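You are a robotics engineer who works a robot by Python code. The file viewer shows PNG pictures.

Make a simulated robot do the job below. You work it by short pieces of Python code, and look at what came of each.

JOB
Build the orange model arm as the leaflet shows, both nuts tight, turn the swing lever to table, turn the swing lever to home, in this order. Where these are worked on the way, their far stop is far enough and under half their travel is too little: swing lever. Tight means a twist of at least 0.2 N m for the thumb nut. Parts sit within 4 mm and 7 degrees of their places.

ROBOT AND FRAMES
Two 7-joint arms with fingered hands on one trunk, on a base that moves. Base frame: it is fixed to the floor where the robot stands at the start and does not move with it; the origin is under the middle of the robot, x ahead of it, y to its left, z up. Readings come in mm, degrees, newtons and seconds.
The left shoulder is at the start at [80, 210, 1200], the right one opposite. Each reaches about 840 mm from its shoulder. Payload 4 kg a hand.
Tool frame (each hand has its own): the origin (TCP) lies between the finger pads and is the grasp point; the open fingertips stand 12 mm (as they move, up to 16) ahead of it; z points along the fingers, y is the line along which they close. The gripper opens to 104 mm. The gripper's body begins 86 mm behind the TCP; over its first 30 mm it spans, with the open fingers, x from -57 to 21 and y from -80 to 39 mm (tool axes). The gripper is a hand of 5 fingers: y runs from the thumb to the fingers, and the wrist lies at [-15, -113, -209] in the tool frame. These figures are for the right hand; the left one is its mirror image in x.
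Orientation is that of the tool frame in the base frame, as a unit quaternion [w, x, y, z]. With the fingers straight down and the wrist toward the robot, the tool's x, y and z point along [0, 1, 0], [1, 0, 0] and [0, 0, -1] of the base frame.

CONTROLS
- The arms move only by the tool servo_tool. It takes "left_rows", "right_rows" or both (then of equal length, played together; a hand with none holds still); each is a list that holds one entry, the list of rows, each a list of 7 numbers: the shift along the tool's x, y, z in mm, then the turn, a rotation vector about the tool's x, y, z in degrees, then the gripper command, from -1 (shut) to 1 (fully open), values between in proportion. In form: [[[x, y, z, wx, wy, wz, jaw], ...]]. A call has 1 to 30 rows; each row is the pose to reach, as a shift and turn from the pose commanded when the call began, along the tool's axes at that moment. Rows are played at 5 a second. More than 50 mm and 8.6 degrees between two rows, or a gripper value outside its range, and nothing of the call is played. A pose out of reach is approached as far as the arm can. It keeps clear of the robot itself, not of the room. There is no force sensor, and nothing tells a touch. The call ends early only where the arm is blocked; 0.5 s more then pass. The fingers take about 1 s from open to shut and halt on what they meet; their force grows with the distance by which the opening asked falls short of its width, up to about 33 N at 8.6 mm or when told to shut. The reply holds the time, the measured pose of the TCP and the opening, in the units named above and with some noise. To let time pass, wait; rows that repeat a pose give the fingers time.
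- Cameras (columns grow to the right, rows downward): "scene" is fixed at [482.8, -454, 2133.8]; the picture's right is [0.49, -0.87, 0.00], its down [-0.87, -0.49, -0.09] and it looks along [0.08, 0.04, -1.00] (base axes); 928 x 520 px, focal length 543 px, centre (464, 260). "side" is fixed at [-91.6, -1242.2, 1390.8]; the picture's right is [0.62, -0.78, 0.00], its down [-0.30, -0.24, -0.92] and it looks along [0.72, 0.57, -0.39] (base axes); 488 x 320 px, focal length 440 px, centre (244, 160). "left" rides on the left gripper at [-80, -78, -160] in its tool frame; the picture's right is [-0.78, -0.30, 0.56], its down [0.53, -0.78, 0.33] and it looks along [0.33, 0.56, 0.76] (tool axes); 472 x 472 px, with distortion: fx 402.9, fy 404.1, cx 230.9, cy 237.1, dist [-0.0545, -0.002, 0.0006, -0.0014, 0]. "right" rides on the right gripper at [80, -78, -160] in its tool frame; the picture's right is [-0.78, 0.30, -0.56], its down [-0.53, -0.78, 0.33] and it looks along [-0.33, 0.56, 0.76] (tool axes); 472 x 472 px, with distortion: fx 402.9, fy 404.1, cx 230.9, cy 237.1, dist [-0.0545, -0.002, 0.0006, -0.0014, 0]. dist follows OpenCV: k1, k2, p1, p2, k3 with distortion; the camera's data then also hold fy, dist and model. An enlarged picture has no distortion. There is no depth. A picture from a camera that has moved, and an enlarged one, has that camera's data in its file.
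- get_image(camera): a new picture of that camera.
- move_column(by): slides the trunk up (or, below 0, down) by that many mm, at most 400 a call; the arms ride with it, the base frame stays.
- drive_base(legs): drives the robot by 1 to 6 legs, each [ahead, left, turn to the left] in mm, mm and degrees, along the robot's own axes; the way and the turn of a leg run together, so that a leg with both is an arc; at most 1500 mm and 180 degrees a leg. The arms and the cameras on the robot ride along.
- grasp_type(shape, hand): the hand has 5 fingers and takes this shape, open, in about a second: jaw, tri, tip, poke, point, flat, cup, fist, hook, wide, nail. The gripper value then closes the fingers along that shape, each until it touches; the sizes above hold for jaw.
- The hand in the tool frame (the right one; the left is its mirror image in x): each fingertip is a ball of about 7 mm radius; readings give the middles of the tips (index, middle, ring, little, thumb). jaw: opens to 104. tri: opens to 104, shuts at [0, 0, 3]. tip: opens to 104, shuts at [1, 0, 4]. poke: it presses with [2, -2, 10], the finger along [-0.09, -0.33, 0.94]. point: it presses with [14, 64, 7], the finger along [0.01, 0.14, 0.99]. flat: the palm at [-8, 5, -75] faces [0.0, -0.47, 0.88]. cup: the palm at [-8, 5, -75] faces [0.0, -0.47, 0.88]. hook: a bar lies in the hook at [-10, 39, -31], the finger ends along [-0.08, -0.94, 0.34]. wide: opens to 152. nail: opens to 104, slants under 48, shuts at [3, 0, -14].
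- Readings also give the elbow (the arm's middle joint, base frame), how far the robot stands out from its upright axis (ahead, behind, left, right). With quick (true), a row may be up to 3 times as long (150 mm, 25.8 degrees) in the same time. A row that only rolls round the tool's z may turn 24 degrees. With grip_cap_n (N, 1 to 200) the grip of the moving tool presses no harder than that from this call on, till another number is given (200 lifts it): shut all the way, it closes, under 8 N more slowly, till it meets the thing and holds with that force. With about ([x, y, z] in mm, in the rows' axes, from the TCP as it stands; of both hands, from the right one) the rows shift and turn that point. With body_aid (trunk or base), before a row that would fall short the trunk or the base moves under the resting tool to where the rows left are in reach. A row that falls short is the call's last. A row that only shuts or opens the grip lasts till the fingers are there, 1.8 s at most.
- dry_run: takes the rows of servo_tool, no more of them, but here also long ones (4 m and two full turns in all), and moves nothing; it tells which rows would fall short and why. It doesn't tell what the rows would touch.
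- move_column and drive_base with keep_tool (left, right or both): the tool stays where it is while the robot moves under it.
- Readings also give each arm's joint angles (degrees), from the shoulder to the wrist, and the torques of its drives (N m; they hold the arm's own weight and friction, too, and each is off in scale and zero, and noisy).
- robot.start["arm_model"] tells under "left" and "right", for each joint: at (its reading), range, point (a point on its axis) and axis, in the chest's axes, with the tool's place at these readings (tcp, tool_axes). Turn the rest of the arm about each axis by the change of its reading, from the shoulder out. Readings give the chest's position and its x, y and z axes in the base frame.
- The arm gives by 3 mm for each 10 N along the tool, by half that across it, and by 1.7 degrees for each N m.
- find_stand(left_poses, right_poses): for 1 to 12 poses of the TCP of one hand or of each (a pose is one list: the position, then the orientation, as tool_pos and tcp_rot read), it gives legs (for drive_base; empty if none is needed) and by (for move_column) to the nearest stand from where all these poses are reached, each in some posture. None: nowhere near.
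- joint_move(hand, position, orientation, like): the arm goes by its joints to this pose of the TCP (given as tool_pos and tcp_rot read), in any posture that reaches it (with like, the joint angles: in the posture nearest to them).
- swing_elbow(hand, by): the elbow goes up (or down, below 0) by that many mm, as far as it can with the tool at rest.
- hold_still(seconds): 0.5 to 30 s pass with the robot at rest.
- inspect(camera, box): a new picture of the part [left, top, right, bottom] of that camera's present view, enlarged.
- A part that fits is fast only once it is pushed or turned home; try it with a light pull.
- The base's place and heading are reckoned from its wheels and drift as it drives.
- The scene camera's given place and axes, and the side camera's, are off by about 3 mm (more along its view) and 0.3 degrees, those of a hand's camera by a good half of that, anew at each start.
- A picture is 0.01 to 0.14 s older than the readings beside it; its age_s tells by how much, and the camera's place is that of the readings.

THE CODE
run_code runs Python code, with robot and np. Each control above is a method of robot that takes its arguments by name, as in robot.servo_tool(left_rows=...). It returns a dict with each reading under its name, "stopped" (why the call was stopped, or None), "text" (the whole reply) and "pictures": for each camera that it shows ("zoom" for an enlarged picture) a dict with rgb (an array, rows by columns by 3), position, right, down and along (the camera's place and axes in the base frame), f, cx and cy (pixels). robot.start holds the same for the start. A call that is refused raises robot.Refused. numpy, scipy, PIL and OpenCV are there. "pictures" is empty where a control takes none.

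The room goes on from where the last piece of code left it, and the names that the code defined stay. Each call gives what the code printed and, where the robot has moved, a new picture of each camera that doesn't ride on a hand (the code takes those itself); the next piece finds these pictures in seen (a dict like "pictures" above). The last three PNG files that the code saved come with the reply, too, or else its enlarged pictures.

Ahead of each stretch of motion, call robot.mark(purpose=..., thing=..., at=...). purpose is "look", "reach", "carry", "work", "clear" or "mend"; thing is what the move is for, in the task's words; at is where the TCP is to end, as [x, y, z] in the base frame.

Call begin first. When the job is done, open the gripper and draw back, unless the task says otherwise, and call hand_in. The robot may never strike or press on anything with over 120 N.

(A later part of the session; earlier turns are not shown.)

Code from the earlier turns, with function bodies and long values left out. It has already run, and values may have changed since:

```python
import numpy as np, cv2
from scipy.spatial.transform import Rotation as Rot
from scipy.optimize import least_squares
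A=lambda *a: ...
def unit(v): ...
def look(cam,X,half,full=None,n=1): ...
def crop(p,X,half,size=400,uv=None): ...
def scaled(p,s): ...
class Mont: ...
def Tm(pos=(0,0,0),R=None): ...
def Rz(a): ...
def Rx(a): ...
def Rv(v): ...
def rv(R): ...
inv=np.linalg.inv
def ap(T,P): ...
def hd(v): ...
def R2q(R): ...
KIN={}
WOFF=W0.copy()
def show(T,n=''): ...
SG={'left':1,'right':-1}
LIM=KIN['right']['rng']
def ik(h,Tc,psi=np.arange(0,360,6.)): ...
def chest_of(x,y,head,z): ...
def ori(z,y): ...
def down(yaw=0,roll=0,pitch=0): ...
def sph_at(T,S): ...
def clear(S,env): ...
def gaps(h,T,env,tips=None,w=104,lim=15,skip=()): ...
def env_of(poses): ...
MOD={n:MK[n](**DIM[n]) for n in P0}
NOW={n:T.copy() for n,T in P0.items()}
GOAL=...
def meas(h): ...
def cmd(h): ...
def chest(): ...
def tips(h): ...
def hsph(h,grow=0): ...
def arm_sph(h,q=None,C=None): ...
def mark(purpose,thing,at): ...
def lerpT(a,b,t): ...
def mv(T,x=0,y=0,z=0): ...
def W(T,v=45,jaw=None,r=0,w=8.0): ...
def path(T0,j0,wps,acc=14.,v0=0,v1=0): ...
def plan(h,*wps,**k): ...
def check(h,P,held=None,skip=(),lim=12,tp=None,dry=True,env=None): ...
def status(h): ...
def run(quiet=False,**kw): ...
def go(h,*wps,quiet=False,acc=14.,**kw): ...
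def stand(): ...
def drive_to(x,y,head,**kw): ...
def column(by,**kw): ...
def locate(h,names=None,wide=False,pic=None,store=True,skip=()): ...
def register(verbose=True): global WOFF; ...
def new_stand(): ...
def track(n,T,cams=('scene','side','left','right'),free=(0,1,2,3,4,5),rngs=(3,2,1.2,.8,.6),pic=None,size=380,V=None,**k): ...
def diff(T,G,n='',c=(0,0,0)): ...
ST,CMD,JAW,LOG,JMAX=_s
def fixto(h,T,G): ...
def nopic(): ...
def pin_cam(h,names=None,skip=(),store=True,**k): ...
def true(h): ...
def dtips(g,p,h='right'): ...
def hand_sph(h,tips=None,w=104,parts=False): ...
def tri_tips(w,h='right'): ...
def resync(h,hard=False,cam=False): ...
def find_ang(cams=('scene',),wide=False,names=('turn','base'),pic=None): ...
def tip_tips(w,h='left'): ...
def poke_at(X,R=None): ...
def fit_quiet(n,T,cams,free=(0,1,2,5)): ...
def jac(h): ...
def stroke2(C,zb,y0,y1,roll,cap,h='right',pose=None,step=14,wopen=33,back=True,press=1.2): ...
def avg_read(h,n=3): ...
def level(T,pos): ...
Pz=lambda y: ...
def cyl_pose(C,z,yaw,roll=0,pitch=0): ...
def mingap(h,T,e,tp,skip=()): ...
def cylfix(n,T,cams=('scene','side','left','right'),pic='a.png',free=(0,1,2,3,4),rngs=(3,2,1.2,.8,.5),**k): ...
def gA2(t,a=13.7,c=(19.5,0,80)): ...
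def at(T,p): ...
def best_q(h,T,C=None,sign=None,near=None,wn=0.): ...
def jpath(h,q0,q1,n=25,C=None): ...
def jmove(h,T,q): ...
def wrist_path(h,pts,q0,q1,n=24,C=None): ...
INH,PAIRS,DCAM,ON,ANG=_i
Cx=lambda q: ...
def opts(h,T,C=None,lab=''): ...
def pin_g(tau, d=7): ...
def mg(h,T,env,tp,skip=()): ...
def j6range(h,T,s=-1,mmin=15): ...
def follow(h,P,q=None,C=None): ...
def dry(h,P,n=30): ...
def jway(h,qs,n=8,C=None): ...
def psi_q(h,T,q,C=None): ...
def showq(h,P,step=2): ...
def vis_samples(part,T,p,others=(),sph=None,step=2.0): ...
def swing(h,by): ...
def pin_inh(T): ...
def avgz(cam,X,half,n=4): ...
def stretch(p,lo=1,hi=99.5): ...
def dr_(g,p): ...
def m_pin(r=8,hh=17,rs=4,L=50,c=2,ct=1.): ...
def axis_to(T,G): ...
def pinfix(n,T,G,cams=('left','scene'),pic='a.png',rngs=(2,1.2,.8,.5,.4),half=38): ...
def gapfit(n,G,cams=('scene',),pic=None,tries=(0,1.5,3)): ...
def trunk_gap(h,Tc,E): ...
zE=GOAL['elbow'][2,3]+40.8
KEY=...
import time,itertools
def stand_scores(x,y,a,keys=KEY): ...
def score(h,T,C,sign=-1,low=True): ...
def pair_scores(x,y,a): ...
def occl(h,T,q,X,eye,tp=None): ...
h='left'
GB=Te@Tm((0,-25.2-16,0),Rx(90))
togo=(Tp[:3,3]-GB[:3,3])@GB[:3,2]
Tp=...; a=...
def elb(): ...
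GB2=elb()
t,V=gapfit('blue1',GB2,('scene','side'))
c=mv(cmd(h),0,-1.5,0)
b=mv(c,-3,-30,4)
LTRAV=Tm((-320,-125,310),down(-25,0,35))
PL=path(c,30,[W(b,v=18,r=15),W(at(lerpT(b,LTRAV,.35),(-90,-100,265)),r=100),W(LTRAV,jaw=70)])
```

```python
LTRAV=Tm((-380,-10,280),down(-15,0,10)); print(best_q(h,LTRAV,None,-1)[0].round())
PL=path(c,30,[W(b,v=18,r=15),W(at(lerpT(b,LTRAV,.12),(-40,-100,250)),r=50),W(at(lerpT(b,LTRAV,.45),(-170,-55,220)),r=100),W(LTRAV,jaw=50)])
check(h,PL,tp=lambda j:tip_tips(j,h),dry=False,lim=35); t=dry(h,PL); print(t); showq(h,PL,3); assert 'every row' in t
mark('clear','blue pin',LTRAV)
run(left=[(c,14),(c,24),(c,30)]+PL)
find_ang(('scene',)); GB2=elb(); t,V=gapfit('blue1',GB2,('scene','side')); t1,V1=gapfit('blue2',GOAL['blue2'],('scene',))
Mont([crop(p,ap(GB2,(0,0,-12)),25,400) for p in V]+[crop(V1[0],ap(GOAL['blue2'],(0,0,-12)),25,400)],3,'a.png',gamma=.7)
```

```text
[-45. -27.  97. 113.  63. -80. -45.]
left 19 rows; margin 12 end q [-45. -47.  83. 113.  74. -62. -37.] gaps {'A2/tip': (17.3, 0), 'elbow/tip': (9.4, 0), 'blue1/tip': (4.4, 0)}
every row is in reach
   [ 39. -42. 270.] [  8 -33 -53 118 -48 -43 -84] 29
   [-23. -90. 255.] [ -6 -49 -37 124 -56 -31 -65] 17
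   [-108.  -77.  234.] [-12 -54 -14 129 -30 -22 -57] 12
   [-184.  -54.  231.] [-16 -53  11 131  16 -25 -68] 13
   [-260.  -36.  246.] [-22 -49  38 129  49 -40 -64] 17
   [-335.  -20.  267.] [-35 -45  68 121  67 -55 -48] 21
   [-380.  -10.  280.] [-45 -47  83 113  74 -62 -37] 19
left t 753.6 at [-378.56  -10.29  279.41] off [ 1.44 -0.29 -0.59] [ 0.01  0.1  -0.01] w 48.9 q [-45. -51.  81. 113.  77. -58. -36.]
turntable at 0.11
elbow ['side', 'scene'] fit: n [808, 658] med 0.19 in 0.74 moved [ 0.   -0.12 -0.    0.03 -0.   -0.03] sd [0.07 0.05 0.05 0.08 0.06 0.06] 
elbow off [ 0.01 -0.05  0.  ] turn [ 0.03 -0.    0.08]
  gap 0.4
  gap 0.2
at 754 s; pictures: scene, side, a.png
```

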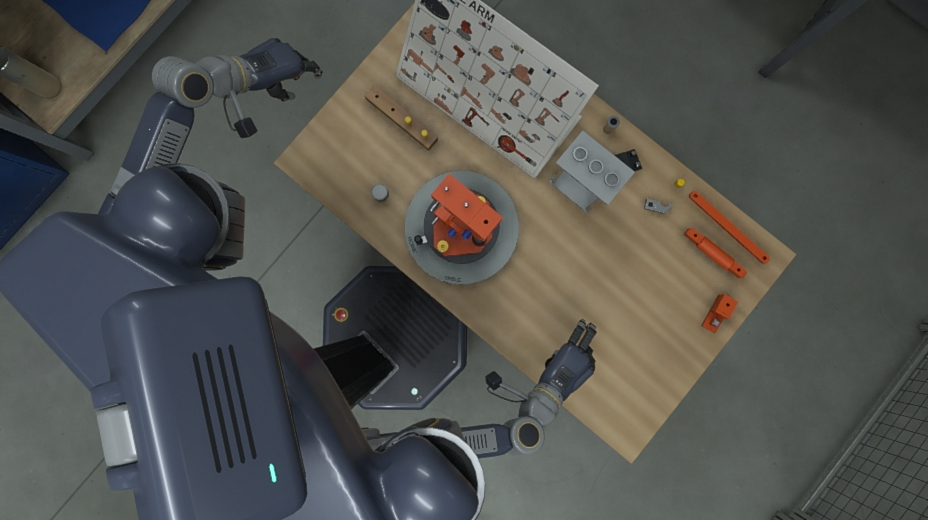

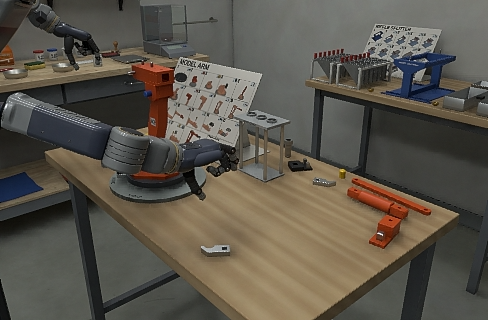

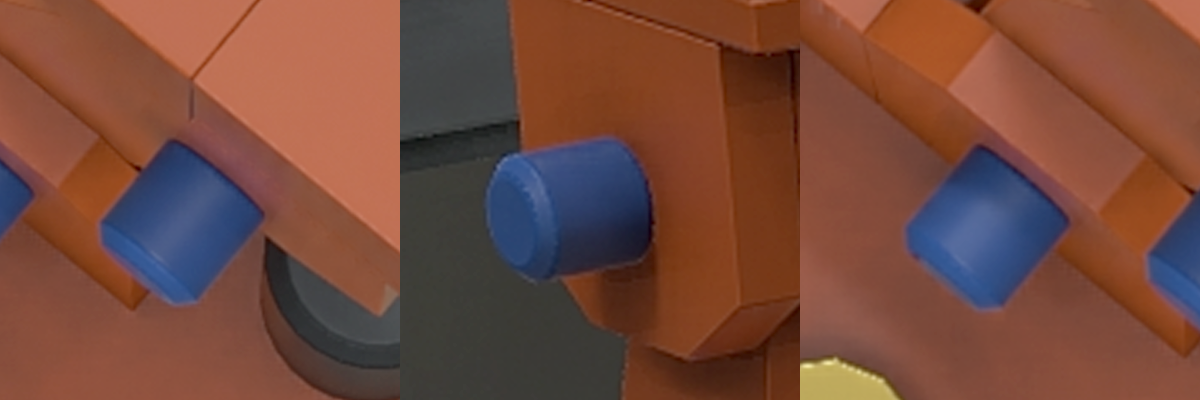

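```python
ON['elbow']=NOW['elbow'].copy(); ON['blue1']=GB2.copy(); NOW['blue1']=GB2.copy()
src='''
def drive_check(x,y,head,dz=0,n=12,held={}):
    S0=stand(); d=inv(S0)@Tm((x,y,S0[2,3]),Rz(90+head)); th=np.radians(hd(d[:3,0])); Vf=lambda t:np.eye(2)*1. if abs(t)<1e-6 else np.array([[np.sin(t),np.cos(t)-1],[1-np.cos(t),np.sin(t)]])/t
    u=np.linalg.solve(Vf(th),d[:2,3]); env=env_of(NOW); worst={}
    Ds=[S0@Tm((*(Vf(th*s)@(u*s)),0),Rz(np.degrees(th*s)))@inv(S0) for s in np.linspace(0,1,n)]; Ds+=[Tm((0,0,dz*s))@Ds[-1] for s in np.linspace(0,1,5)[1:] if dz]
    for h in SG:
        S=np.vstack([hsph(h),arm_sph(h)])
        if h in held: X=ap(meas(h)@INH[held[h]],MOD[held[h]].samples(A(1e3,1e3,1e3),8)[0]); S=np.vstack([S,np.c_[X,np.zeros(len(X))]])
        for i,D in enumerate(Ds):
            for k,v in clear(sph_at(D,S),env).items():
                if v.min()<60 and v.min()<worst.get((h,k),(999,))[0]: worst[h,k]=(round(float(v.min())),i)
        print(h,'ends at',(Ds[-1]@meas(h))[:3,3].round())
    print(worst); return Ds[-1]
'''
open('held.py','a').write(src); exec(src)
for x,y,a in((305,-378,15),(320,-375,12),(320,-365,18)): print(x,y,a,pair_scores(x,y,a))
D=drive_check(315,-372,15,-0)
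for z in(1250,1300,1350): C=chest_of(315,-372,15,z); opts('right',KEY['link pick'][1][0],C,'pick'); opts('right',KEY['link put'][1][0],C,'put ')
print(chest()[:3,3],chest_of(4.5,-373.8,-5.6,1448)[:3,3])
```

```text
305 -378 15 {'tube': (27, 20, 18), 'wrist': (19, 25, 12), 'grip': (1, -12, 4), 'jawR': (7, 30, 5), 'link pick': 27, 'link put': 34, 'vial pick': -99, 'yel pick': 37}
320 -375 12 {'tube': (26, 20, 18), 'wrist': (23, 25, 12), 'grip': (1, -12, 4), 'jawR': (10, 30, 5), 'link pick': 25, 'link put': 35, 'vial pick': -99, 'yel pick': 37}
320 -365 18 {'tube': (24, 20, 18), 'wrist': (19, 25, 12), 'grip': (4, 0, 4), 'jawR': (5, 30, 5), 'link pick': 35, 'link put': 34, 'vial pick': -99, 'yel pick': 34}
left ends at [-172. -167.  279.]
right ends at [514.  49. 139.]
{}
pick | [  31.   78. -115.   35. -100.   33. -141.] m31 | [ 15.  54.   0.  35.  -3. -52.   6.] m33
put  | [105. -30. 180.  72. -81. -54. -15.] m-33 | [105. -30. 180.  72. -81. -54. -15.] m-33
pick | [  25.   73. -124.   24.  -88.   27. -147.] m22 | [ 15.  54.   0.  24.  -4. -42.   7.] m22
put  | [105. -28. 180.  65. -87. -53.  -4.] m-33 | [105. -28. 180.  65. -87. -53.  -4.] m-33
pick | far | far
put  | [105. -28. 180.  56. -94. -53.   7.] m-33 | [105. -28. 180.  56. -94. -53.   7.] m-33
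[   3.42 -374.66  599.09] [   6.97 -371.13  598.7 ]
at 754 s; pictures: none, as the robot has not moved
```

```python
src='''
def oracle(h,Ts,x,y,a,z):
    """would these poses be in reach from that stand? (asked by moving them into the present chest frame)"""
    C0=chest_of(*stand()[:2,3],hd(stand()[:3,0])-90,ST['chest position'][2]); D=inv(WOFF)@C0@inv(chest_of(x,y,a,z))
    r=robot.find_stand(**{h+'_poses':[[round(float(v),1) for v in (D@T)[:3,3]]+R2q(D@T) for T in Ts]}); return r.get('legs'),r.get('by')
def bestq2(h,T,C,sign=-1,low=True):
    Tc=inv(C)@T; r=ik(h,Tc,np.arange(0,360,3.))
    if r is None: return 'far'
    Q,m,E=r; tg=trunk_gap(h,Tc,E); s=np.where((E[:,2]<(-130 if low else 30))&(Q[:,5]*sign>12),np.minimum(m,tg/2+10),-99); i=s.argmax(); return Q[i].round().astype(int),round(m[i]),round(tg[i]),ap(C,E[i]).round()
'''
open('held.py','a').write(src); exec(src)
for x,y,a in((315,-372,15),(320,-365,20),(320,-370,25)):
    for z in(1270,1400):
        print(x,y,a,z,oracle('right',KEY['link put'][1],x,y,a,z),oracle('right',KEY['link pick'][1],x,y,a,z),bestq2('right',KEY['link put'][1][1],chest_of(x,y,a,z)))
    print('   tube',oracle('right',[Tm((X,0,zE),down(0,0,15)) for X in(121,170)],x,y,a,1460),'wrist',oracle('right',[Tm((X,0,zE+8),down(0,10,10)) for X in(190,240)],x,y,a,1460),bestq2('right',Tm((240,0,zE+8),down(0,10,10)),chest_of(x,y,a,1460)),'grip',oracle('right',KEY['grip put'][1],x,y,a,1460),'jaw',oracle('right',KEY['jawR put'][1],x,y,a,1460))
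nopic()
```

```text
315 -372 15 1270 ([], 0.0) ([[75.0, 0.0, 0.0]], -100.0) (array([-46,  43, -63,  69, -53, -80,  -1]), 35, 51, array([ 334., -130.,  194.]))
315 -372 15 1400 ([], -200.0) ([[75.0, 0.0, 0.0]], -200.0) (array([-52,  44, -79,  44, -46, -80,  26]), 35, 50, array([ 315., -144.,  332.]))
   tube ([], 0.0) wrist ([], 0.0) (array([ -6,   4, -47, 122, -37, -94,  59]), 21, 26, array([ 509., -230.,  311.])) grip ([], 0.0) jaw ([], 0.0)
320 -365 20 1270 ([], 0.0) ([[75.0, -75.0, 0.0]], 0.0) (array([-46,  39, -57,  70, -58, -81,  -3]), 34, 51, array([ 332., -129.,  182.]))
320 -365 20 1400 ([], -100.0) ([[75.0, -75.0, 0.0]], -100.0) (array([-51,  40, -71,  45, -53, -81,  23]), 34, 48, array([ 319., -138.,  318.]))
   tube ([], 0.0) wrist ([], 0.0) (array([ 46,   3, -98, 125, -39, -97,  63]), 18, 25, array([ 515., -211.,  312.])) grip ([], 0.0) jaw ([], 0.0)
320 -370 25 1270 ([], 0.0) ([[75.0, 0.0, 0.0]], 0.0) (array([-43,  35, -52,  73, -62, -80,  -6]), 35, 51, array([ 333., -135.,  168.]))
320 -370 25 1400 ([], -100.0) ([[75.0, -75.0, 0.0]], -100.0) (array([-46,  35, -63,  49, -60, -81,  20]), 34, 51, array([ 325., -138.,  302.]))
   tube ([], 0.0) wrist ([], 0.0) (array([-47,  -4,   0, 128, -42, -96,  62]), 19, 18, array([ 514., -221.,  313.])) grip ([], 0.0) jaw ([], 0.0)
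at 754 s; pictures: scene, side, n.png
```

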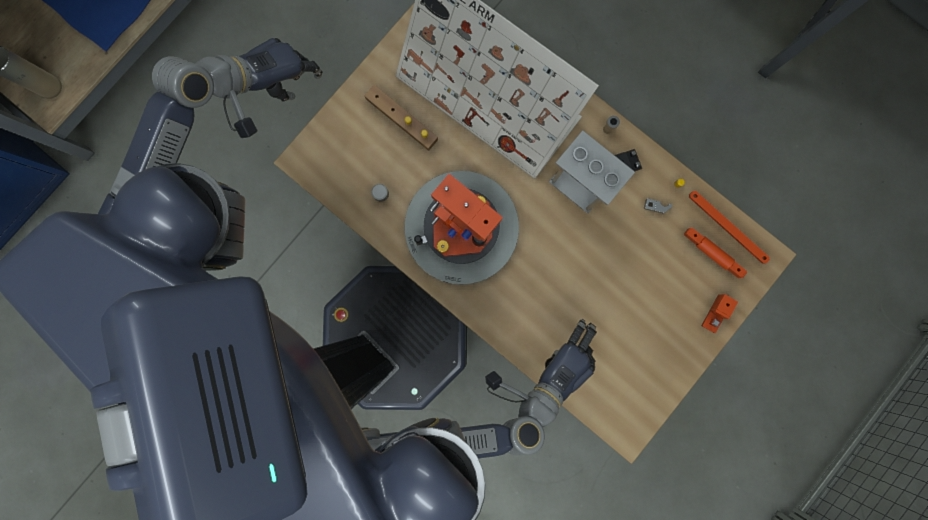

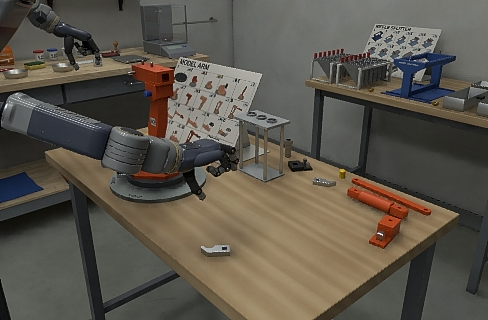

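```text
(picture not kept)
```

```python
src='''
def oracle2(h,Ts,x,y,a,z):
    C0=chest_of(*stand()[:2,3],hd(stand()[:3,0])-90,ST['chest position'][2]); D=C0@inv(chest_of(x,y,a,z)); return dry(h,[(D@T,50) for T in Ts])[:260]
'''
open('held.py','a').write(src); exec(src)
for x,y,a,z in((315,-372,15,1250),(320,-360,20,1250),(320,-345,22,1250),(320,-345,22,1200)):
    T_=KEY['link pick'][1][0]
    print(x,y,a,z,bestq2('right',T_,chest_of(x,y,a,z),low=False)[0],oracle2('right',[mv(T_,0,-150,100),mv(T_,z=50),T_],x,y,a,z),oracle('right',[T_],x,y,a,z))
for x,y,a in((320,-360,20),(320,-345,22),(335,-350,22)): print(x,y,a,pair_scores(x,y,a))
nopic()
```

```text
315 -372 15 1250 [ 15  54   0  35  -3 -52   6] every row is in reach ([[75.0, -75.0, 0.0]], 0.0)
320 -360 20 1250 [ 20  47   0  47  -3 -57   4] every row is in reach ([[75.0, 0.0, 0.0]], 0.0)
320 -345 22 1250 [ 23  42   0  55  -2 -60   4] every row is in reach ([[75.0, 0.0, 0.0]], 0.0)
320 -345 22 1200 [ -7  63  74  60 -43 -56 -29] every row is in reach ([[0.0, -75.0, 0.0]], 0.0)
320 -360 20 {'tube': (22, 20, 18), 'wrist': (17, 25, 12), 'grip': (2, 0, 4), 'jawR': (3, 30, 5), 'link pick': 38, 'link put': 32, 'vial pick': -99, 'yel pick': 34}
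320 -345 22 {'tube': (19, 20, 18), 'wrist': (16, 25, 12), 'grip': (9, 12, 4), 'jawR': (1, 30, 5), 'link pick': 44, 'link put': 30, 'vial pick': 2, 'yel pick': 35}
335 -350 22 {'tube': (20, 20, 18), 'wrist': (18, 25, 12), 'grip': (8, 12, 4), 'jawR': (3, 30, 5), 'link pick': 43, 'link put': 32, 'vial pick': -99, 'yel pick': 31}
at 754 s; pictures: scene, side, n.png
```

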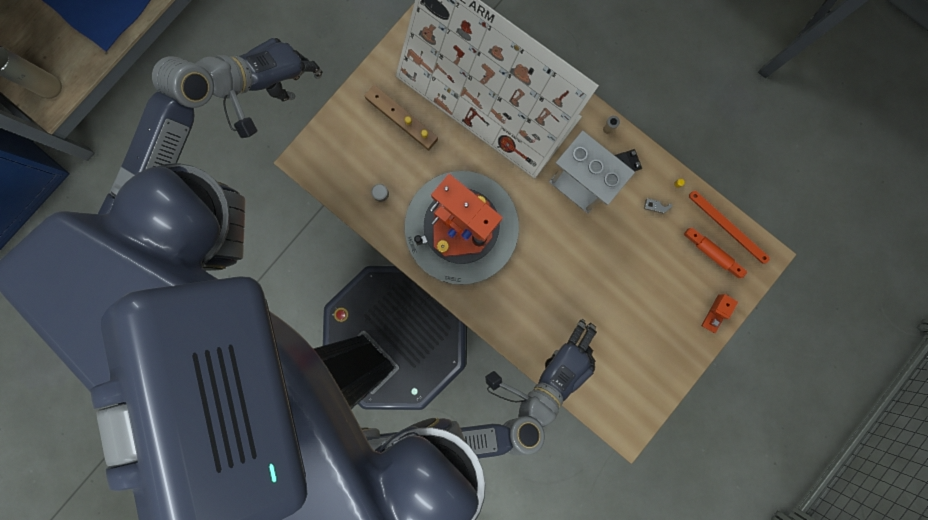

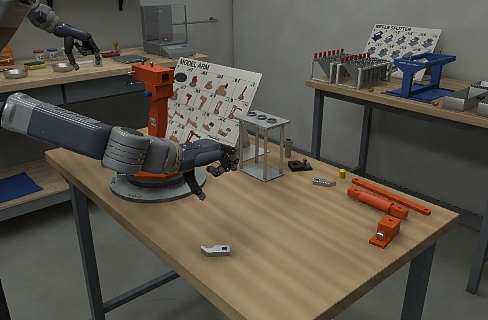

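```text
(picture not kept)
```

```python
D=drive_check(322,-368,17)
mark('reach','link rod',D@meas('right'))
drive_to(322,-368,17)
new_stand(); DCAM.clear()
locate('right',wide=True,pic='a.png'); locate('left',wide=True,pic='b.png'); register()
resync('left',hard=True); resync('right',hard=True); print(stand()[:3,3],hd(stand()[:3,0])-90)
```

```text
left ends at [-172. -180.  279.]
right ends at [506.  59. 139.]
{}
drove [ -25.81 -318.6 ] 22.646282170005517 stopped None now [ 331.61 -367.01] 17.35370166431808
right sees ['tube', 'grip', 'link', 'jawR', 'vial', 'ycap', 'wrist'] n 1694 med 0.11 in 0.80 delta [-7.32 -0.27  0.76 -0.09  0.09  0.26] sd [0.14 0.54 0.28 0.1  0.06 0.11]
left sees ['base', 'foot', 'turn', 'gcap', 'yel2', 'yel1', 'A2'] n 1521 med 0.16 in 0.85 delta [-4.32 -2.56 -0.12 -0.2  -0.06  0.22] sd [0.09 0.35 0.48 0.09 0.09 0.09]
mount L [ 0.95 -1.36  0.42  0.09 -0.17 -0.37] [0.2  0.19 0.23 0.03 0.02 0.03]
mount R [ 0.53  0.42  1.41 -0.06  0.14  0.06] [0.18 0.17 0.23 0.03 0.02 0.02]
world [-1.39 -0.65 -0.73  0.03  0.02  0.11] stand [-4.63 -2.22  0.03 -0.    0.   -0.14] shift at turntable [-4.99 -1.73  0.19]
  res right 1 [ 0.89  0.46 -1.11  0.2  -0.2   0.  ]
  res left 1 [ 0.34 -1.1  -0.48 -0.04  0.02 -0.08]
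  res right 2 [-0.58 -0.24  0.53 -0.09  0.08 -0.01]
  res left 2 [ 0.7  -0.36 -0.24 -0.18 -0.06 -0.04]
[ 328.34 -367.2    -1.04] 17.62103298630558
at 756 s; pictures: scene, side, a.png, b.png
```

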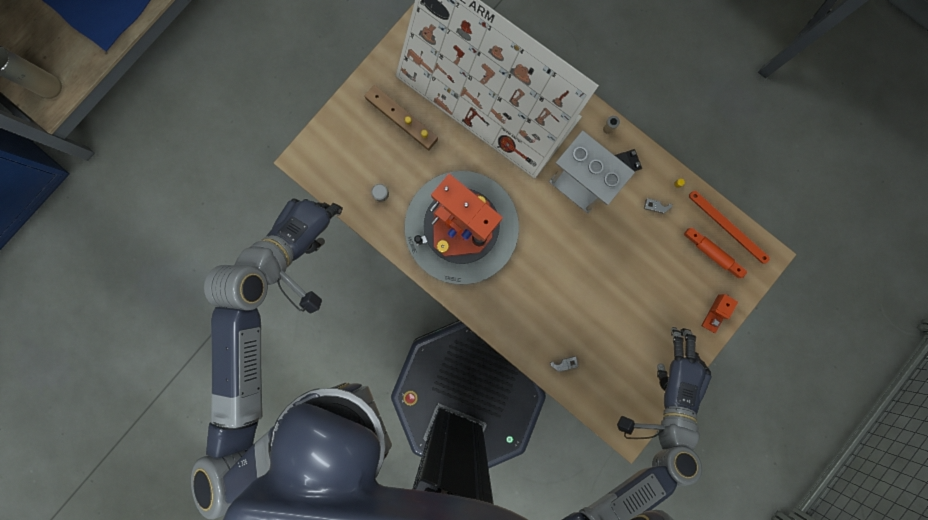

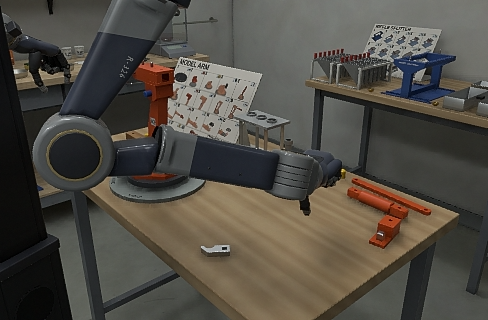

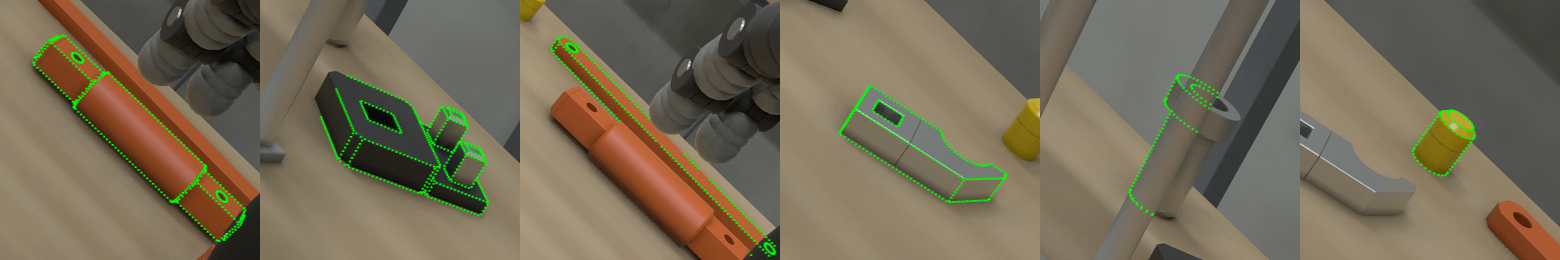

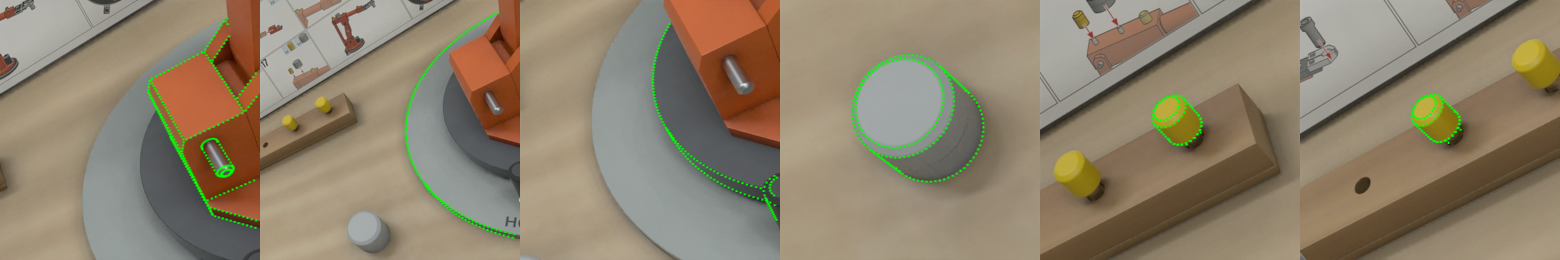

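```python
h='right'
pA=ap(NOW['base'],(-46,-25.3,58)); pB=ap(NOW['elbow'],(-74.02,-25.2,40.97)); print(pA,pB,np.linalg.norm(pA-pB))
LK=NOW['link']; yawL=hd(LK[:3,2]); yawL=(yawL+90)%180-90; print(yawL,LK)
PKL=Tm((*LK[:2,3],7+3.8),down(yawL)); HV=mv(PKL,z=42)
PR=plan(h,W(mv(HV,z=190),jaw=40))
check(h,PR,tp=lambda j:tri_tips(j,h),dry=False,lim=30); t=dry(h,PR); print(t); assert 'every row' in t
print(gaps(h,PKL,env_of(NOW),tri_tips(40,h),lim=30))
mark('reach','link rod',HV); run(right=PR)
column(-190); resync('right',hard=True); resync('left',hard=True)
pin_cam(h,pic='a.png'); resync(h,cam=True); diff(true(h),HV,'hand'); status(h)
TL=track('link',NOW['link'],('right','scene','side'),free=(0,1,5),pic='b.png'); diff(TL,NOW['link'],'link')
```

```text
[-46.36 -24.6   94.  ] [-32.33 -24.82 308.48] 214.93405132528946
-3.74977560045852 [[  0.07   0.    -1.   485.63]
 [  1.     0.     0.07 404.2 ]
 [  0.    -1.     0.     5.  ]
 [  0.     0.     0.     1.  ]]
right 12 rows; margin 41 end q [ 16.  52.   0.  44.  -4. -59.   6.] gaps {}
every row is in reach
{'table': (-0.2, 'tip'), 'tube': (12.8, 'th'), 'link': (9.6, 'tip')}
right t 759.0 at [484.81 405.21 244.02] off [-0.83  1.02  1.22] [-0.12 -0.31  0.2 ] w 38.9 q [ 13.  52.   6.  45.  -7. -60.   4.]
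column None [220.7, -609.8, 1260.7]
right sees ['link', 'tube'] n 462 med 0.07 in 0.91 delta [ 0.31 -0.08  1.42 -0.94  0.37 -0.  ] sd [0.78 0.27 1.67 1.01 0.31 0.12]
  used [ 0.3   0.08 -0.03  0.    0.01 -0.03] hand shift [ 0.33  0.09 -0.03]
hand off [-1.45  1.04  1.56] turn [ 0.13 -0.36  0.3 ]
right t 761.9 at [483.85 405.15  54.38] off [-0.33 -0.09  0.03] [-0.   -0.01  0.03] w 38.9 q [ 14.  52.   6.  45.  -7. -60.   4.]
link ['right', 'scene', 'side'] fit: n [292, 219, 589] med 0.14 in 0.81 moved [-0.05  0.15  0.07] sd [0.09 0.05 0.03] 
link off [-0.05  0.15  0.  ] turn [0.   0.   0.07]
at 762 s; pictures: scene, side, a.png, b.png
```

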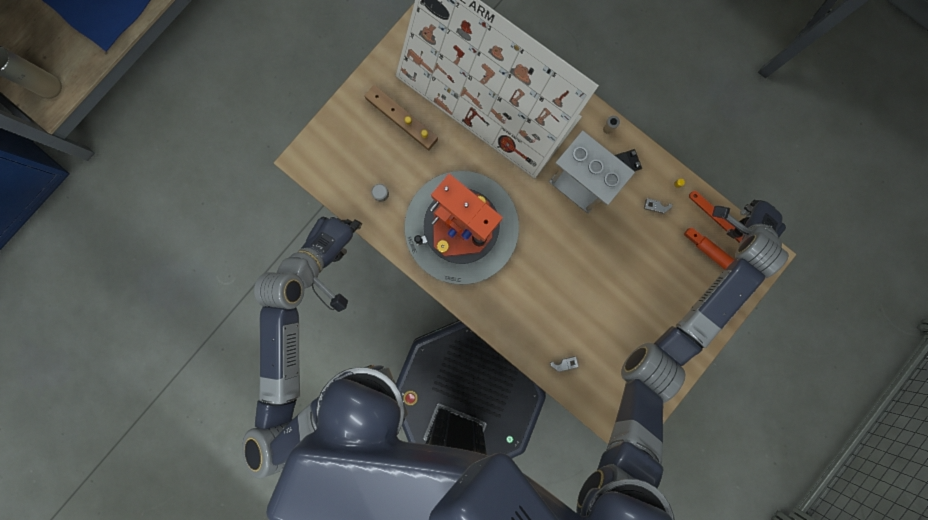

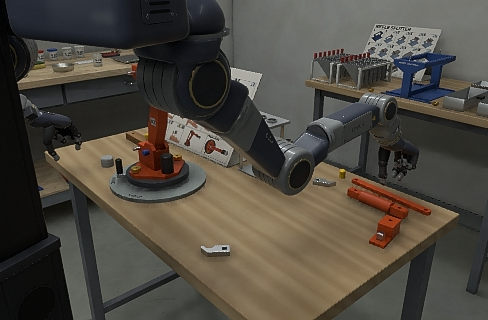

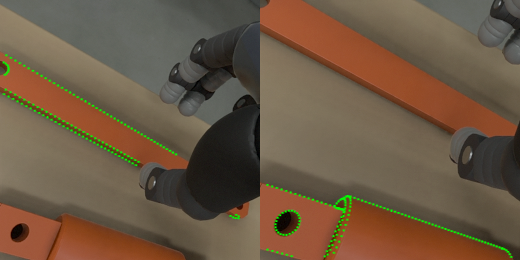

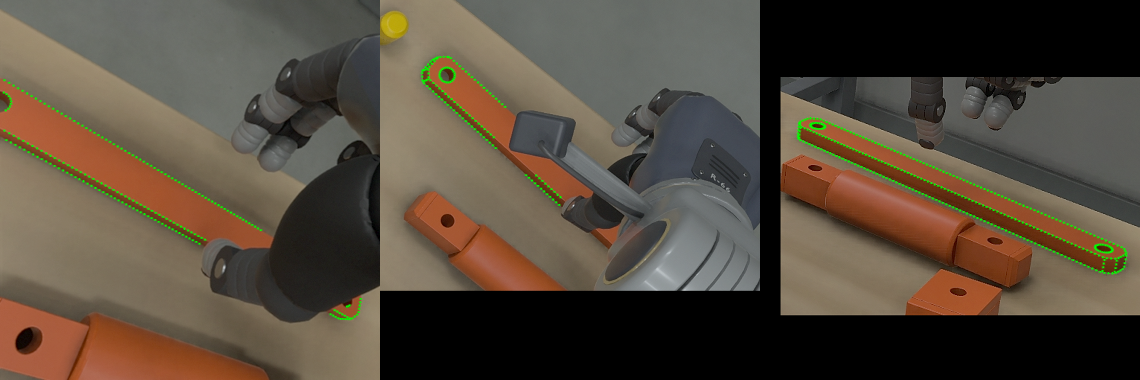

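```python
NOW['link']=TL; PKL=Tm((*TL[:2,3],7+3.8+.5),down(yawL+.07))
tgt=lerpT(mv(cmd(h),z=-42),fixto(h,true(h),PKL),.85)
go(h,W(mv(tgt,z=12),v=14,r=4,jaw=35),W(tgt,v=5),acc=6)
pin_cam(h,store=False); Tt=true(h); diff(Tt,PKL,'hand'); print('tips',ap(Tt,tips(h)[[0,1,4]])-(*TL[:2,3],0)); print(ST['right_joint torques'])
Mont([scaled(look('side',TL[:3,3]+(0,0,10),35),1.6),look('right',TL[:3,3],35)],2,'a.png',lambda g,p:dtips(g,p),gamma=.6)
```

```text
right t 763.5 at [486.53 404.85  11.78] off [1.16 0.37 0.32] [-0.24  0.15 -0.25] w 37.3 q [ 14.  50.   6.  39.  -8. -53.   4.]
right sees ['link', 'tube'] n 401 med 0.06 in 0.93 delta [-0.33 -0.84  0.93 -0.86 -0.35 -0.11] sd [0.74 0.31 1.55 0.98 0.6  0.22]
  used [-0.02 -0.62 -0.32 -0.06 -0.   -0.  ] hand shift [-0.01 -0.62 -0.36]
hand off [ 0.94 -0.11  0.12] turn [-0.28  0.09 -0.22]
tips [[ -6.52  24.24   7.81]
 [ 11.34  24.62   8.18]
 [ -0.75 -24.87   7.34]]
[-1.79, 15.89, 0.58, 5.53, -0.16, 0.7, 0.14]
at 764 s; pictures: scene, side, a.png
```

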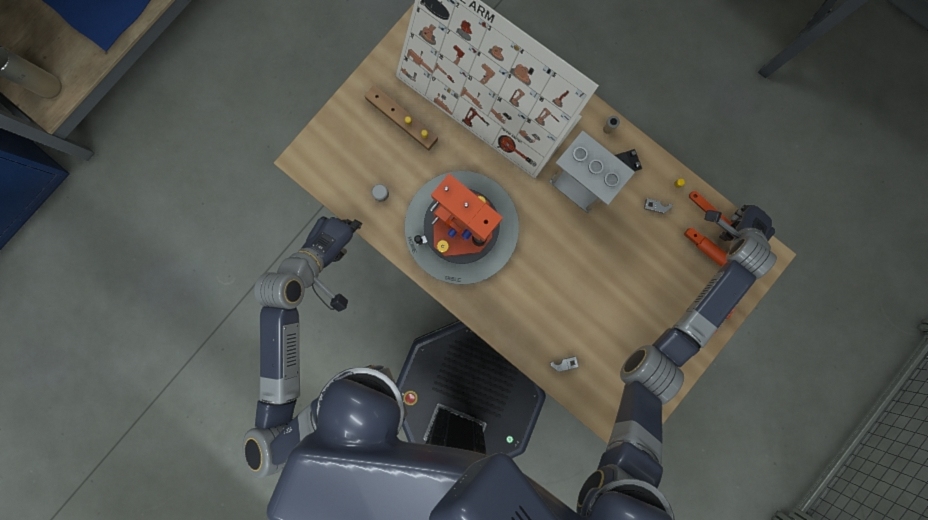

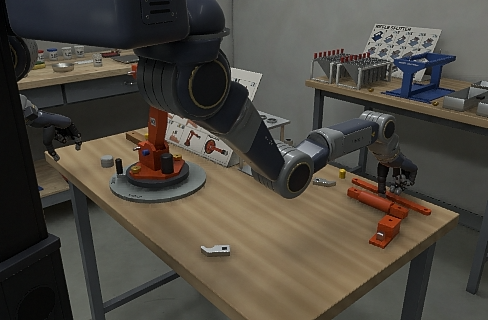

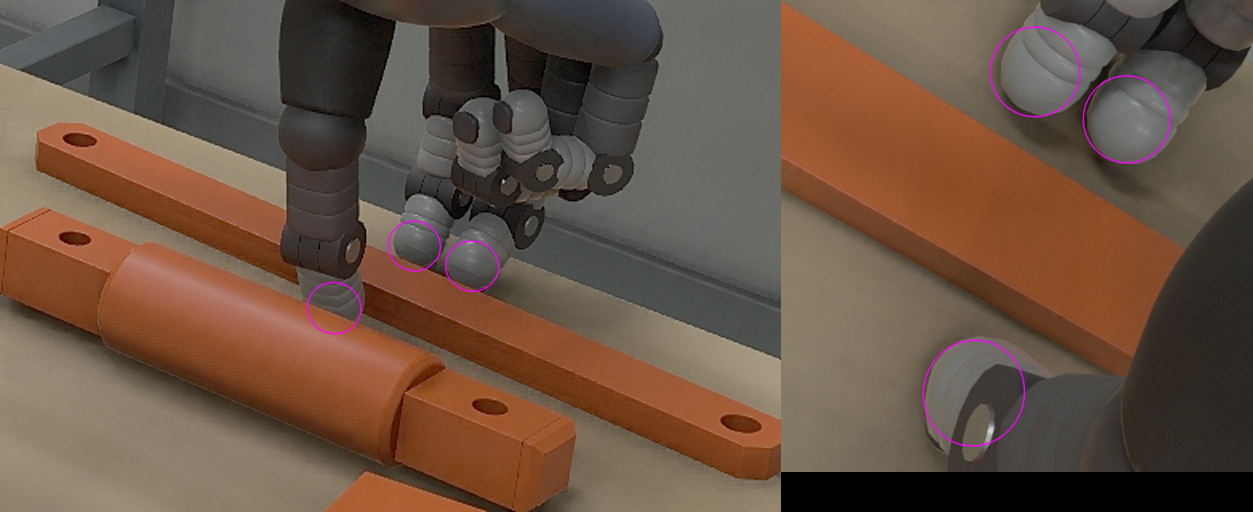

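```python
c=mv(cmd(h),0,0,-1.3)
run(right=[(c,28),(c,20),(c,8),(c,0),(c,0)],grip_cap_n=12); print(tips(h)[[0,1,4]])
mark('carry','link rod',mv(c,z=30))
go(h,W(mv(c,z=30),v=10),acc=4)
del NOW['link']; pin_cam(h,store=False)
TL=track('link',mv(TL,z=29),('right','scene','side'),pic='a.png',size=480,rngs=(5,3,2,1.2,.8,.6)); INH['link']=inv(true(h))@TL; show(TL); print(ap(inv(INH['link']),tips(h)[[0,1,4]]))
```

```text
right t 765.2 at [484.39 405.47  11.48] off [-0.98  1.    1.32] [-0.    0.24 -0.34] w 20.6 q [ 14.  50.   6.  39.  -8. -52.   5.]
[[  8.3  17.7   4.2]
 [ -9.2  17.    3.7]
 [  0.6 -12.7   2. ]]
right t 766.9 at [485.61 404.97  41.08] off [0.24 0.49 0.92] [-0.32  0.06 -0.34] w 19.6 q [ 14.  51.   6.  44.  -7. -58.   4.]
right sees ['tube'] n 170 med 0.09 in 0.95 delta [-0.11 -0.82 -0.25  2.3  -0.11 -0.3 ] sd [0.9  0.34 2.32 2.79 1.34 0.36]
  used [-0.15 -0.85 -0.11 -0.05  0.01 -0.03] hand shift [-0.1  -0.82 -0.17]
link ['right', 'scene', 'side'] fit: n [242, 179, 530] med 0.11 in 0.83 moved [ 0.14  0.79 -0.77  0.72  1.25 -0.9 ] sd [0.1  0.09 0.07 0.22 0.05 0.06] 
 pos [485.72 405.13  33.23] ypr [ 85.41  -0.63 -88.7 ]
[[ 16.63  -2.99   8.68]
 [ 15.41  -3.41  -8.83]
 [-15.24  -6.32   0.64]]
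at 767 s; pictures: scene, side, a.png
```

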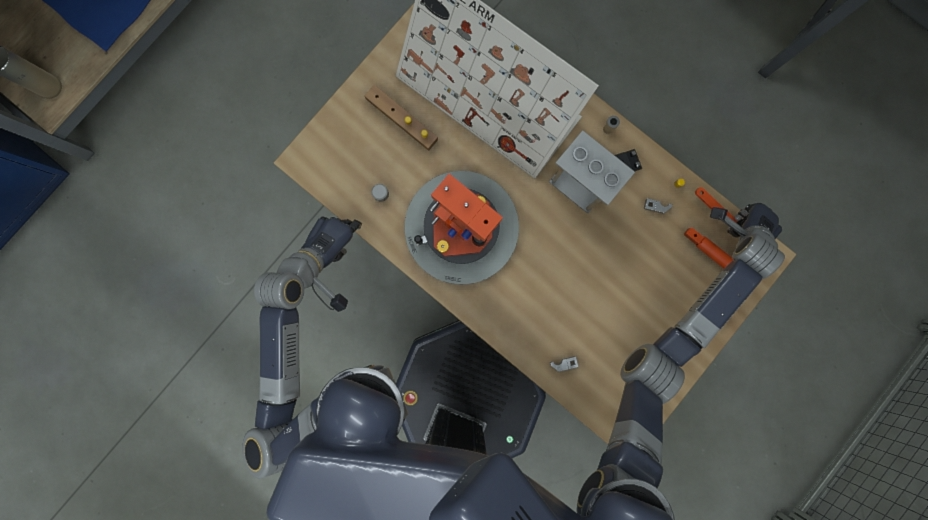

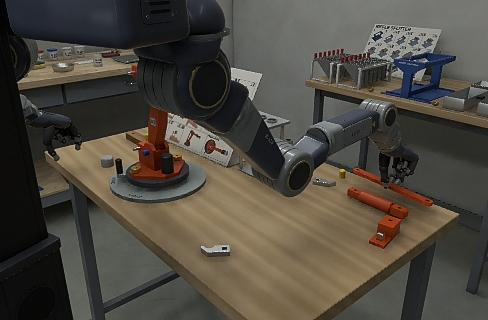

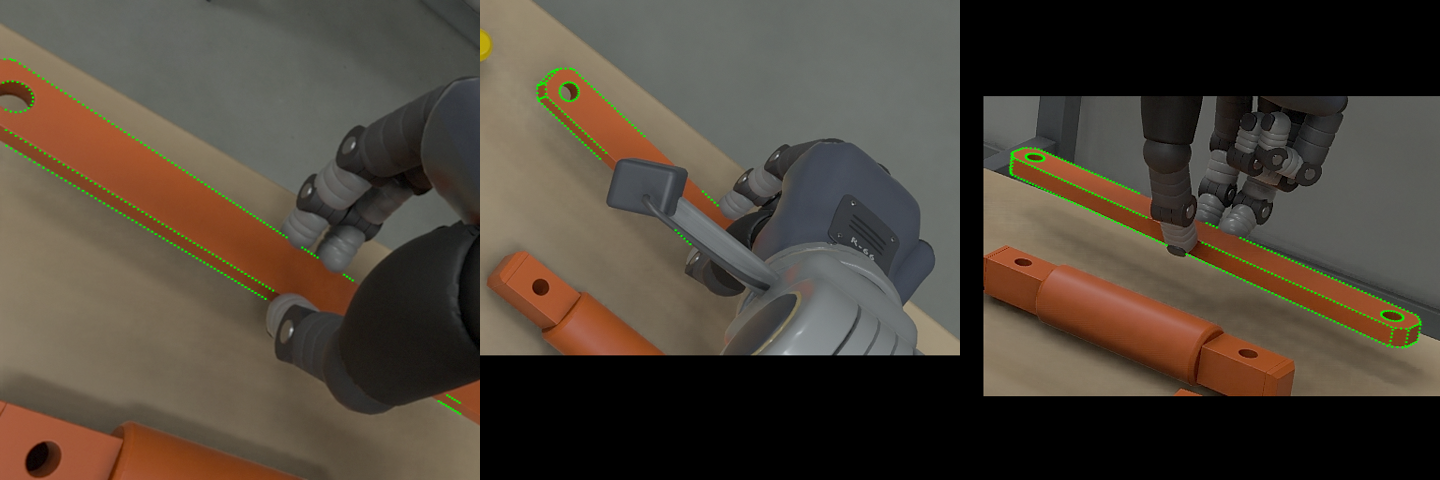

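```python
print(tips(h)[[0,1,4]],INH['link'])
X=TL[:3,3]
Mont([crop(avgz('side',X,30),X,24,600),scaled(avgz('right',X,22),600/472)],2,'a.png',gamma=.55)
```

```text
[[  8.3  17.7   4.2]
 [ -9.2  16.3   4.2]
 [  0.5 -14.3   1.6]] [[-0.01  0.02  1.   -0.15]
 [ 1.    0.02  0.01  1.04]
 [-0.02  1.   -0.02  7.67]
 [ 0.    0.    0.    1.  ]]
at 767 s; pictures: a.png
```

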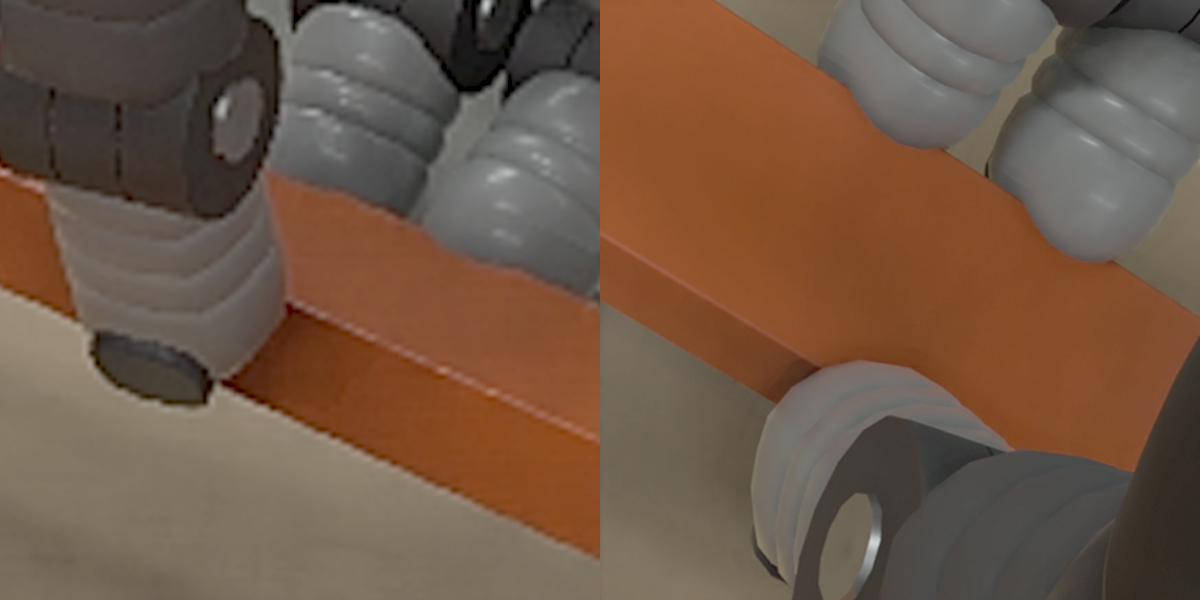

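```python
src='''
from scipy.interpolate import BSpline
def env_pack(env,skip=()):
    H=[];C_=[];R_=[];N=[]
    for n,(p,T) in env.items():
        if n in skip: continue
        for V,E in zip(p.solids,p.hulls()):
            Vw=ap(T,V); c=(Vw.min(0)+Vw.max(0))/2; n_=E[:,:3]@T[:3,:3].T; H.append(np.c_[n_,E[:,3]-n_@T[:3,3]]); C_.append(c); R_.append(np.linalg.norm(Vw-c,axis=1).max()); N.append(n)
    return H,A(C_),A(R_),N
def env_gap(S,pk,far=70):
    H,C_,R_,N=pk; g=np.full(len(S),float(far)); d=np.linalg.norm(S[:,None,:3]-C_[None],axis=2)-R_[None]-S[:,3:4]
    for i in np.nonzero(d.min(0)<far)[0]:
        m=d[:,i]<far; g[m]=np.minimum(g[m],(S[m,:3]@H[i][:,:3].T+H[i][:,3]).max(1)-S[m,3])
    return g
def fkv(h,Q):
    k=KIN[h]; n=len(Q); R=np.tile(np.eye(3),(n,1,1)); t=np.zeros((n,3)); P=np.zeros((n,7,3)); d=np.radians(Q-k['at'])
    for i in range(7):
        P[:,i]=R@k['pt'][i]+t; Ri=Rot.from_rotvec(d[:,i:i+1]*k['ax'][i]).as_matrix(); t=t+np.einsum('nij,nj->ni',R,k['pt'][i]-Ri@k['pt'][i]); R=R@Ri
    return R@k['T'][:3,:3],R@k['T'][:3,3]+t,P
def trunk_d(P,r):
    z=np.maximum(0,np.maximum(P[...,2]-150,-520-P[...,2])); e=np.hypot((P[...,0]+15)/115,P[...,1]/150); return np.where(z>0,np.hypot(np.maximum(e-1,0)*120,z),(e-1)*120)-r
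def optpath(h,q0,q1,held=None,tp=None,clr=35,vias=(),C=None,nc=3,n=20,upright=None,skip=(),other=True,nfev=25,jm=18):
    """smooth joint path from q0 to q1 that keeps clear; returns poses and joints"""
    C=chest() if C is None else C; pk=env_pack(env_of({k:v for k,v in NOW.items() if k!=held}),skip); S0=hand_sph(h,tips(h) if tp is None else tp); S0=S0[::2] if len(S0)%2 else np.vstack([S0[::2],S0[-1:]])
    if held: X=MOD[held].samples(A(1e3,1e3,1e3),14)[0]; X=ap(INH[held],X[::max(1,len(X)//40)]); S0=np.vstack([S0,np.c_[X,np.full(len(X),2.)]])
    o='left' if h=='right' else 'right'; So=np.vstack([hsph(o)[::4],arm_sph(o)[::2]]) if other is True else other
    kn=np.r_[[0]*3,np.linspace(0,1,nc),[1]*3]; s=np.linspace(0,1,n); B=BSpline.design_matrix(s,kn,3).toarray()
    K=A([q0,*vias,q1]); L=np.linspace(0,1,len(K)); x0=np.array([np.interp(np.linspace(0,1,nc+2)[1:-1],L,K[:,j]) for j in range(7)]).T.ravel()
    al=np.linspace(0,1,4)[:,None]; Rc,tc=C[:3,:3],C[:3,3]; cam=A(-84*SG[h],-85,-169)
    def ev(x):
        Q=B@np.vstack([q0,x.reshape(nc,7),q1]); R,t,P=fkv(h,Q); arm=np.concatenate([(P[:,1,None]*(1-al)+P[:,3,None]*al)[:,2:],(P[:,3,None]*(1-al)+P[:,5,None]*al)[:,1:]],1)
        hs=np.einsum('nij,kj->nki',R,S0[:,:3])+t[:,None]; A_=np.concatenate([hs,arm],1); r=np.r_[S0[:,3],58,55,50,45,42]; Wd=A_@Rc.T+tc
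        g=env_gap(np.c_[Wd.reshape(-1,3),np.tile(r,n)],pk).reshape(n,-1); tg=np.delete(trunk_d(A_,r),len(S0),1).min(1)
        og=(np.linalg.norm(Wd[:,::3,None]-So[None,None,:,:3],axis=3)-r[None,::3,None]-So[None,None,:,3]).min((1,2)) if So is not None else np.full(n,999.)
        return Q,R,t,g,tg,og
    Q,R,t,g,tg,og=ev(x0); ramp=lambda a,b,c:np.minimum(c,np.minimum(a+s*c*5,b+(1-s)*c*5))
    want=np.minimum(clr,np.minimum(g[0][None]+s[:,None]*clr*4,g[-1][None]+(1-s[:,None])*clr*4)); wt=ramp(tg[0],tg[-1],35); wo=ramp(og[0],og[-1],70)
    mgn=lambda Q:np.minimum(Q-LIM[:,0],LIM[:,1]-Q); wm=np.minimum(jm,np.minimum(mgn(Q[:1])+s[:,None]*60,mgn(Q[-1:])+(1-s[:,None])*60))
    def res(x):
        Q,R,t,g,tg,og=ev(x); v=np.maximum(0,want-g); dR=Rot.from_matrix(np.einsum('nji,njk->nik',R[:-1],R[1:])).as_rotvec()
        r=[np.sqrt((v**2).sum(1)/3+1e-9),v.max(1),np.maximum(0,wt-tg),np.maximum(0,wo-og)*.7,np.maximum(0,wm-mgn(Q)).ravel(),np.diff(Q,axis=0).ravel()*.12,np.diff(t,axis=0).ravel()*.07,np.degrees(dR).ravel()*.2,np.maximum(0,15-np.abs(Q[:,5]))*.5]
        if upright is not None: r.append((((R@upright[0])@Rc.T-upright[1])*upright[2]).ravel())
        return np.concatenate(r)
    x=least_squares(res,x0,diff_step=None,x_scale=10,max_nfev=nfev).x; Q,R,t,g,tg,og=ev(x)
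    print('opt: gap',g.min(1).round().astype(int),'trunk',round(tg.min()),'other',round(og.min()),'margin',round(mgn(Q).min()),'len',round(np.linalg.norm(np.diff(t,axis=0),axis=1).sum()))
    return [C@Tm(a,b) for a,b in zip(t,R)],Q
def along(Ts,T0,T1):
    """bend the poses so that they begin at T0 and end at T1"""
    n=len(Ts); e=lambda T,G:(G[:3,3]-T[:3,3],rv(G[:3,:3]@T[:3,:3].T)); (d0,a0),(d1,a1)=e(Ts[0],T0),e(Ts[-1],T1)
    return [Tm(T[:3,3]+d0*(1-s)+d1*s,Rv(a0*(1-s)+a1*s)@T[:3,:3]) for T,s in zip(Ts,np.linspace(0,1,n))]
def Ws(Ts,v=45,w=8,jaw=None):
    o=[W(T,v=v,w=w,r=25) for T in Ts]
    if jaw is not None:
        for x,s in zip(o,np.linspace(0,1,len(o))): x['jaw']=jaw[0]*(1-s)+jaw[1]*s
    return o
def qnow(h): return A(ST[h+'_joint angles'])
'''
open('held.py','a').write(src); exec(src)
def link_goal():
    pA=ap(NOW['base'],(-46,-25.3-5,58)); pB=ap(NOW['elbow'],(-74.02,-25.2-5,40.97)); z=unit(pA-pB); y=A(0,1,0); return Tm((pA+pB)/2,ori(z,y))
GL=link_goal(); HL=mv(GL,y=-22-10)@inv(INH['link']); H2=mv(HL,12,-18,26); print(GL,HL)
q1=bestq2(h,H2,chest())[0].astype(float); q1=psi_q(h,H2,q1); print(bestq2(h,H2,chest()),bestq2(h,GL@inv(INH['link']),chest()))
t0=time.time(); Ts,Q=optpath(h,qnow(h),q1,held='link',clr=45,vias=[A(10,30,-10,100,-10,-85,30),A(-20,30,-50,100,-40,-85,30)],nc=4); print(time.time()-t0)
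for T_,q in list(zip(Ts,Q))[::2]: print(T_[:3,3].round(),T_[:3,2],q.round())
```

```text
[[ -1.     0.    -0.07 -39.36]
 [  0.     1.     0.   -29.71]
 [  0.07   0.    -1.   201.24]
 [  0.     0.     0.     1.  ]] [[ -0.06  -1.     0.02 -38.47]
 [  0.02   0.02   1.   -69.39]
 [ -1.     0.06   0.02 200.86]
 [  0.     0.     0.     1.  ]]
(array([-49,  43, -59,  72, -57, -85,  -4]), 30, 43, array([ 332., -136.,  183.])) (array([-45,  41, -55,  67, -60, -75,   0]), 40, 64, array([ 346., -130.,  175.]))
opt: gap [25 70 70 70 44 45 61 56 44 43 43 44 52 57 58 57 65 52 25 28] trunk -9 other 90 margin 10 len 1056
11.085951089859009
[485. 402.  42.] [-0. -0. -1.] [ 14.  51.   6.  44.  -7. -58.   4.]
[424. 428. 167.] [ 0.06  0.32 -0.94] [  8.  50.  -5.  60. -20. -59.  27.]
[384. 342. 209.] [ 0.57  0.44 -0.69] [  4.  41. -27.  76. -47. -75.  26.]
[345. 219. 246.] [ 0.79  0.5  -0.35] [  3.  33. -48.  90. -65. -94.  14.]
[323. 165. 244.] [ 0.77  0.52 -0.37] [   4.   35.  -58.   99.  -57. -105.    3.]
[283. 156. 230.] [ 0.56  0.55 -0.62] [   5.   39.  -56.  106.  -34. -104.    4.]
[226. 132. 227.] [ 0.08  0.45 -0.89] [  1.  34. -45. 113. -22. -96.  26.]
[253. 116. 218.] [-0.41  0.5  -0.76] [-11.  11. -27. 122. -42. -81.  73.]
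[301.  83. 213.] [-0.4   0.76 -0.52] [-29. -11. -17. 124. -76. -70. 108.]
[105. -36. 165.] [-0.25  0.75 -0.62] [-44.   7. -34.  99. -80. -74.  66.]
at 767 s; pictures: none, as the robot has not moved
```

```python
PRO=lambda ps,pit=0:Rz(ps)@Rx(-pit)@ori((0,1,0),(-1,0,0))
c=cmd(h)
V=[Tm((450,290,150),down(10,5,5)),Tm((330,50,215),lerpT(Tm(R=down(30)),Tm(R=PRO(75)),.5)[:3,:3]),Tm((140,-95,230),PRO(68,10)),Tm((10,-108,228),PRO(38)),H2]
PR=plan(h,*[W(t,r=90) for t in V[:-1]],W(H2,r=15),W(HL,v=12))
check(h,PR,held=('link',INH['link']),dry=False,lim=45); print(dry(h,PR)); F=follow(h,PR); showq(h,PR,2)
nopic()
```

```text
right 35 rows; margin 15 end q [-64.  34. -25.  66. -77. -69.  -4.] gaps {'table/tip': (33.5, 0), 'tube/th': (25.5, 0), 'table/held': (28.8, 0), 'jawR/held': (32.9, 0), 'tube/held': (32.1, 1), 'ycap/held': (27.7, 0), 'tube/tip': (23.6, 1), 'elbow/held': (10.5, 34), 'blue1/held': (43.8, 25), 'turn/held': (17.0, 34), 'blue2/held': (31.9, 34), 'base/held': (10.8, 34), 'other arm': (39.1, 32), 'nut2/held': (25.2, 34), 'A2/held': (42.5, 34)}
every row is in reach
   [484. 400.  45.] [ 15  50   4  45  -5 -58   4] 43
   [472. 362.  81.] [ 17  43   0  64   2 -68   0] 47
   [450. 297. 133.] [ 17  34   0  88  10 -79  -8] 36
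   [426. 242. 161.] [ 18  24   0 105  19 -79 -19] 36
   [404. 197. 175.] [ 19  14   0 115  29 -76 -33] 32
   [382. 154. 187.] [ 21   5   0 123  41 -72 -50] 24
   [360. 111. 198.] [ 22  -3   0 128  55 -72 -69] 19
   [333.  70. 208.] [ 22 -10   0 131  66 -74 -87] 16
   [300.  32. 216.] [  18  -14    0  132   73  -75 -103] 15
   [259.  -4. 221.] [   9  -16    0  131   76  -74 -117] 16
   [215. -38. 224.] [  -2  -14    0  130   76  -73 -128] 17
   [160. -74. 228.] [ -18   -9    0  127   70  -68 -135] 20
   [  81. -101.  229.] [ -45   -5    0  121   47  -42 -128] 26
   [  28. -104.  228.] [-64   2   0 111 -13 -25 -77] 36
   [  -2. -100.  228.] [-75  12   0  98 -62 -37 -34] 32
   [-18. -92. 227.] [-71  24 -13  83 -77 -58 -17] 36
   [-32. -79. 215.] [-68  33 -21  69 -78 -69  -8] 39
   [-38. -69. 201.] [-64  34 -25  66 -77 -69  -4] 43
at 767 s; pictures: scene, side, n.png
```

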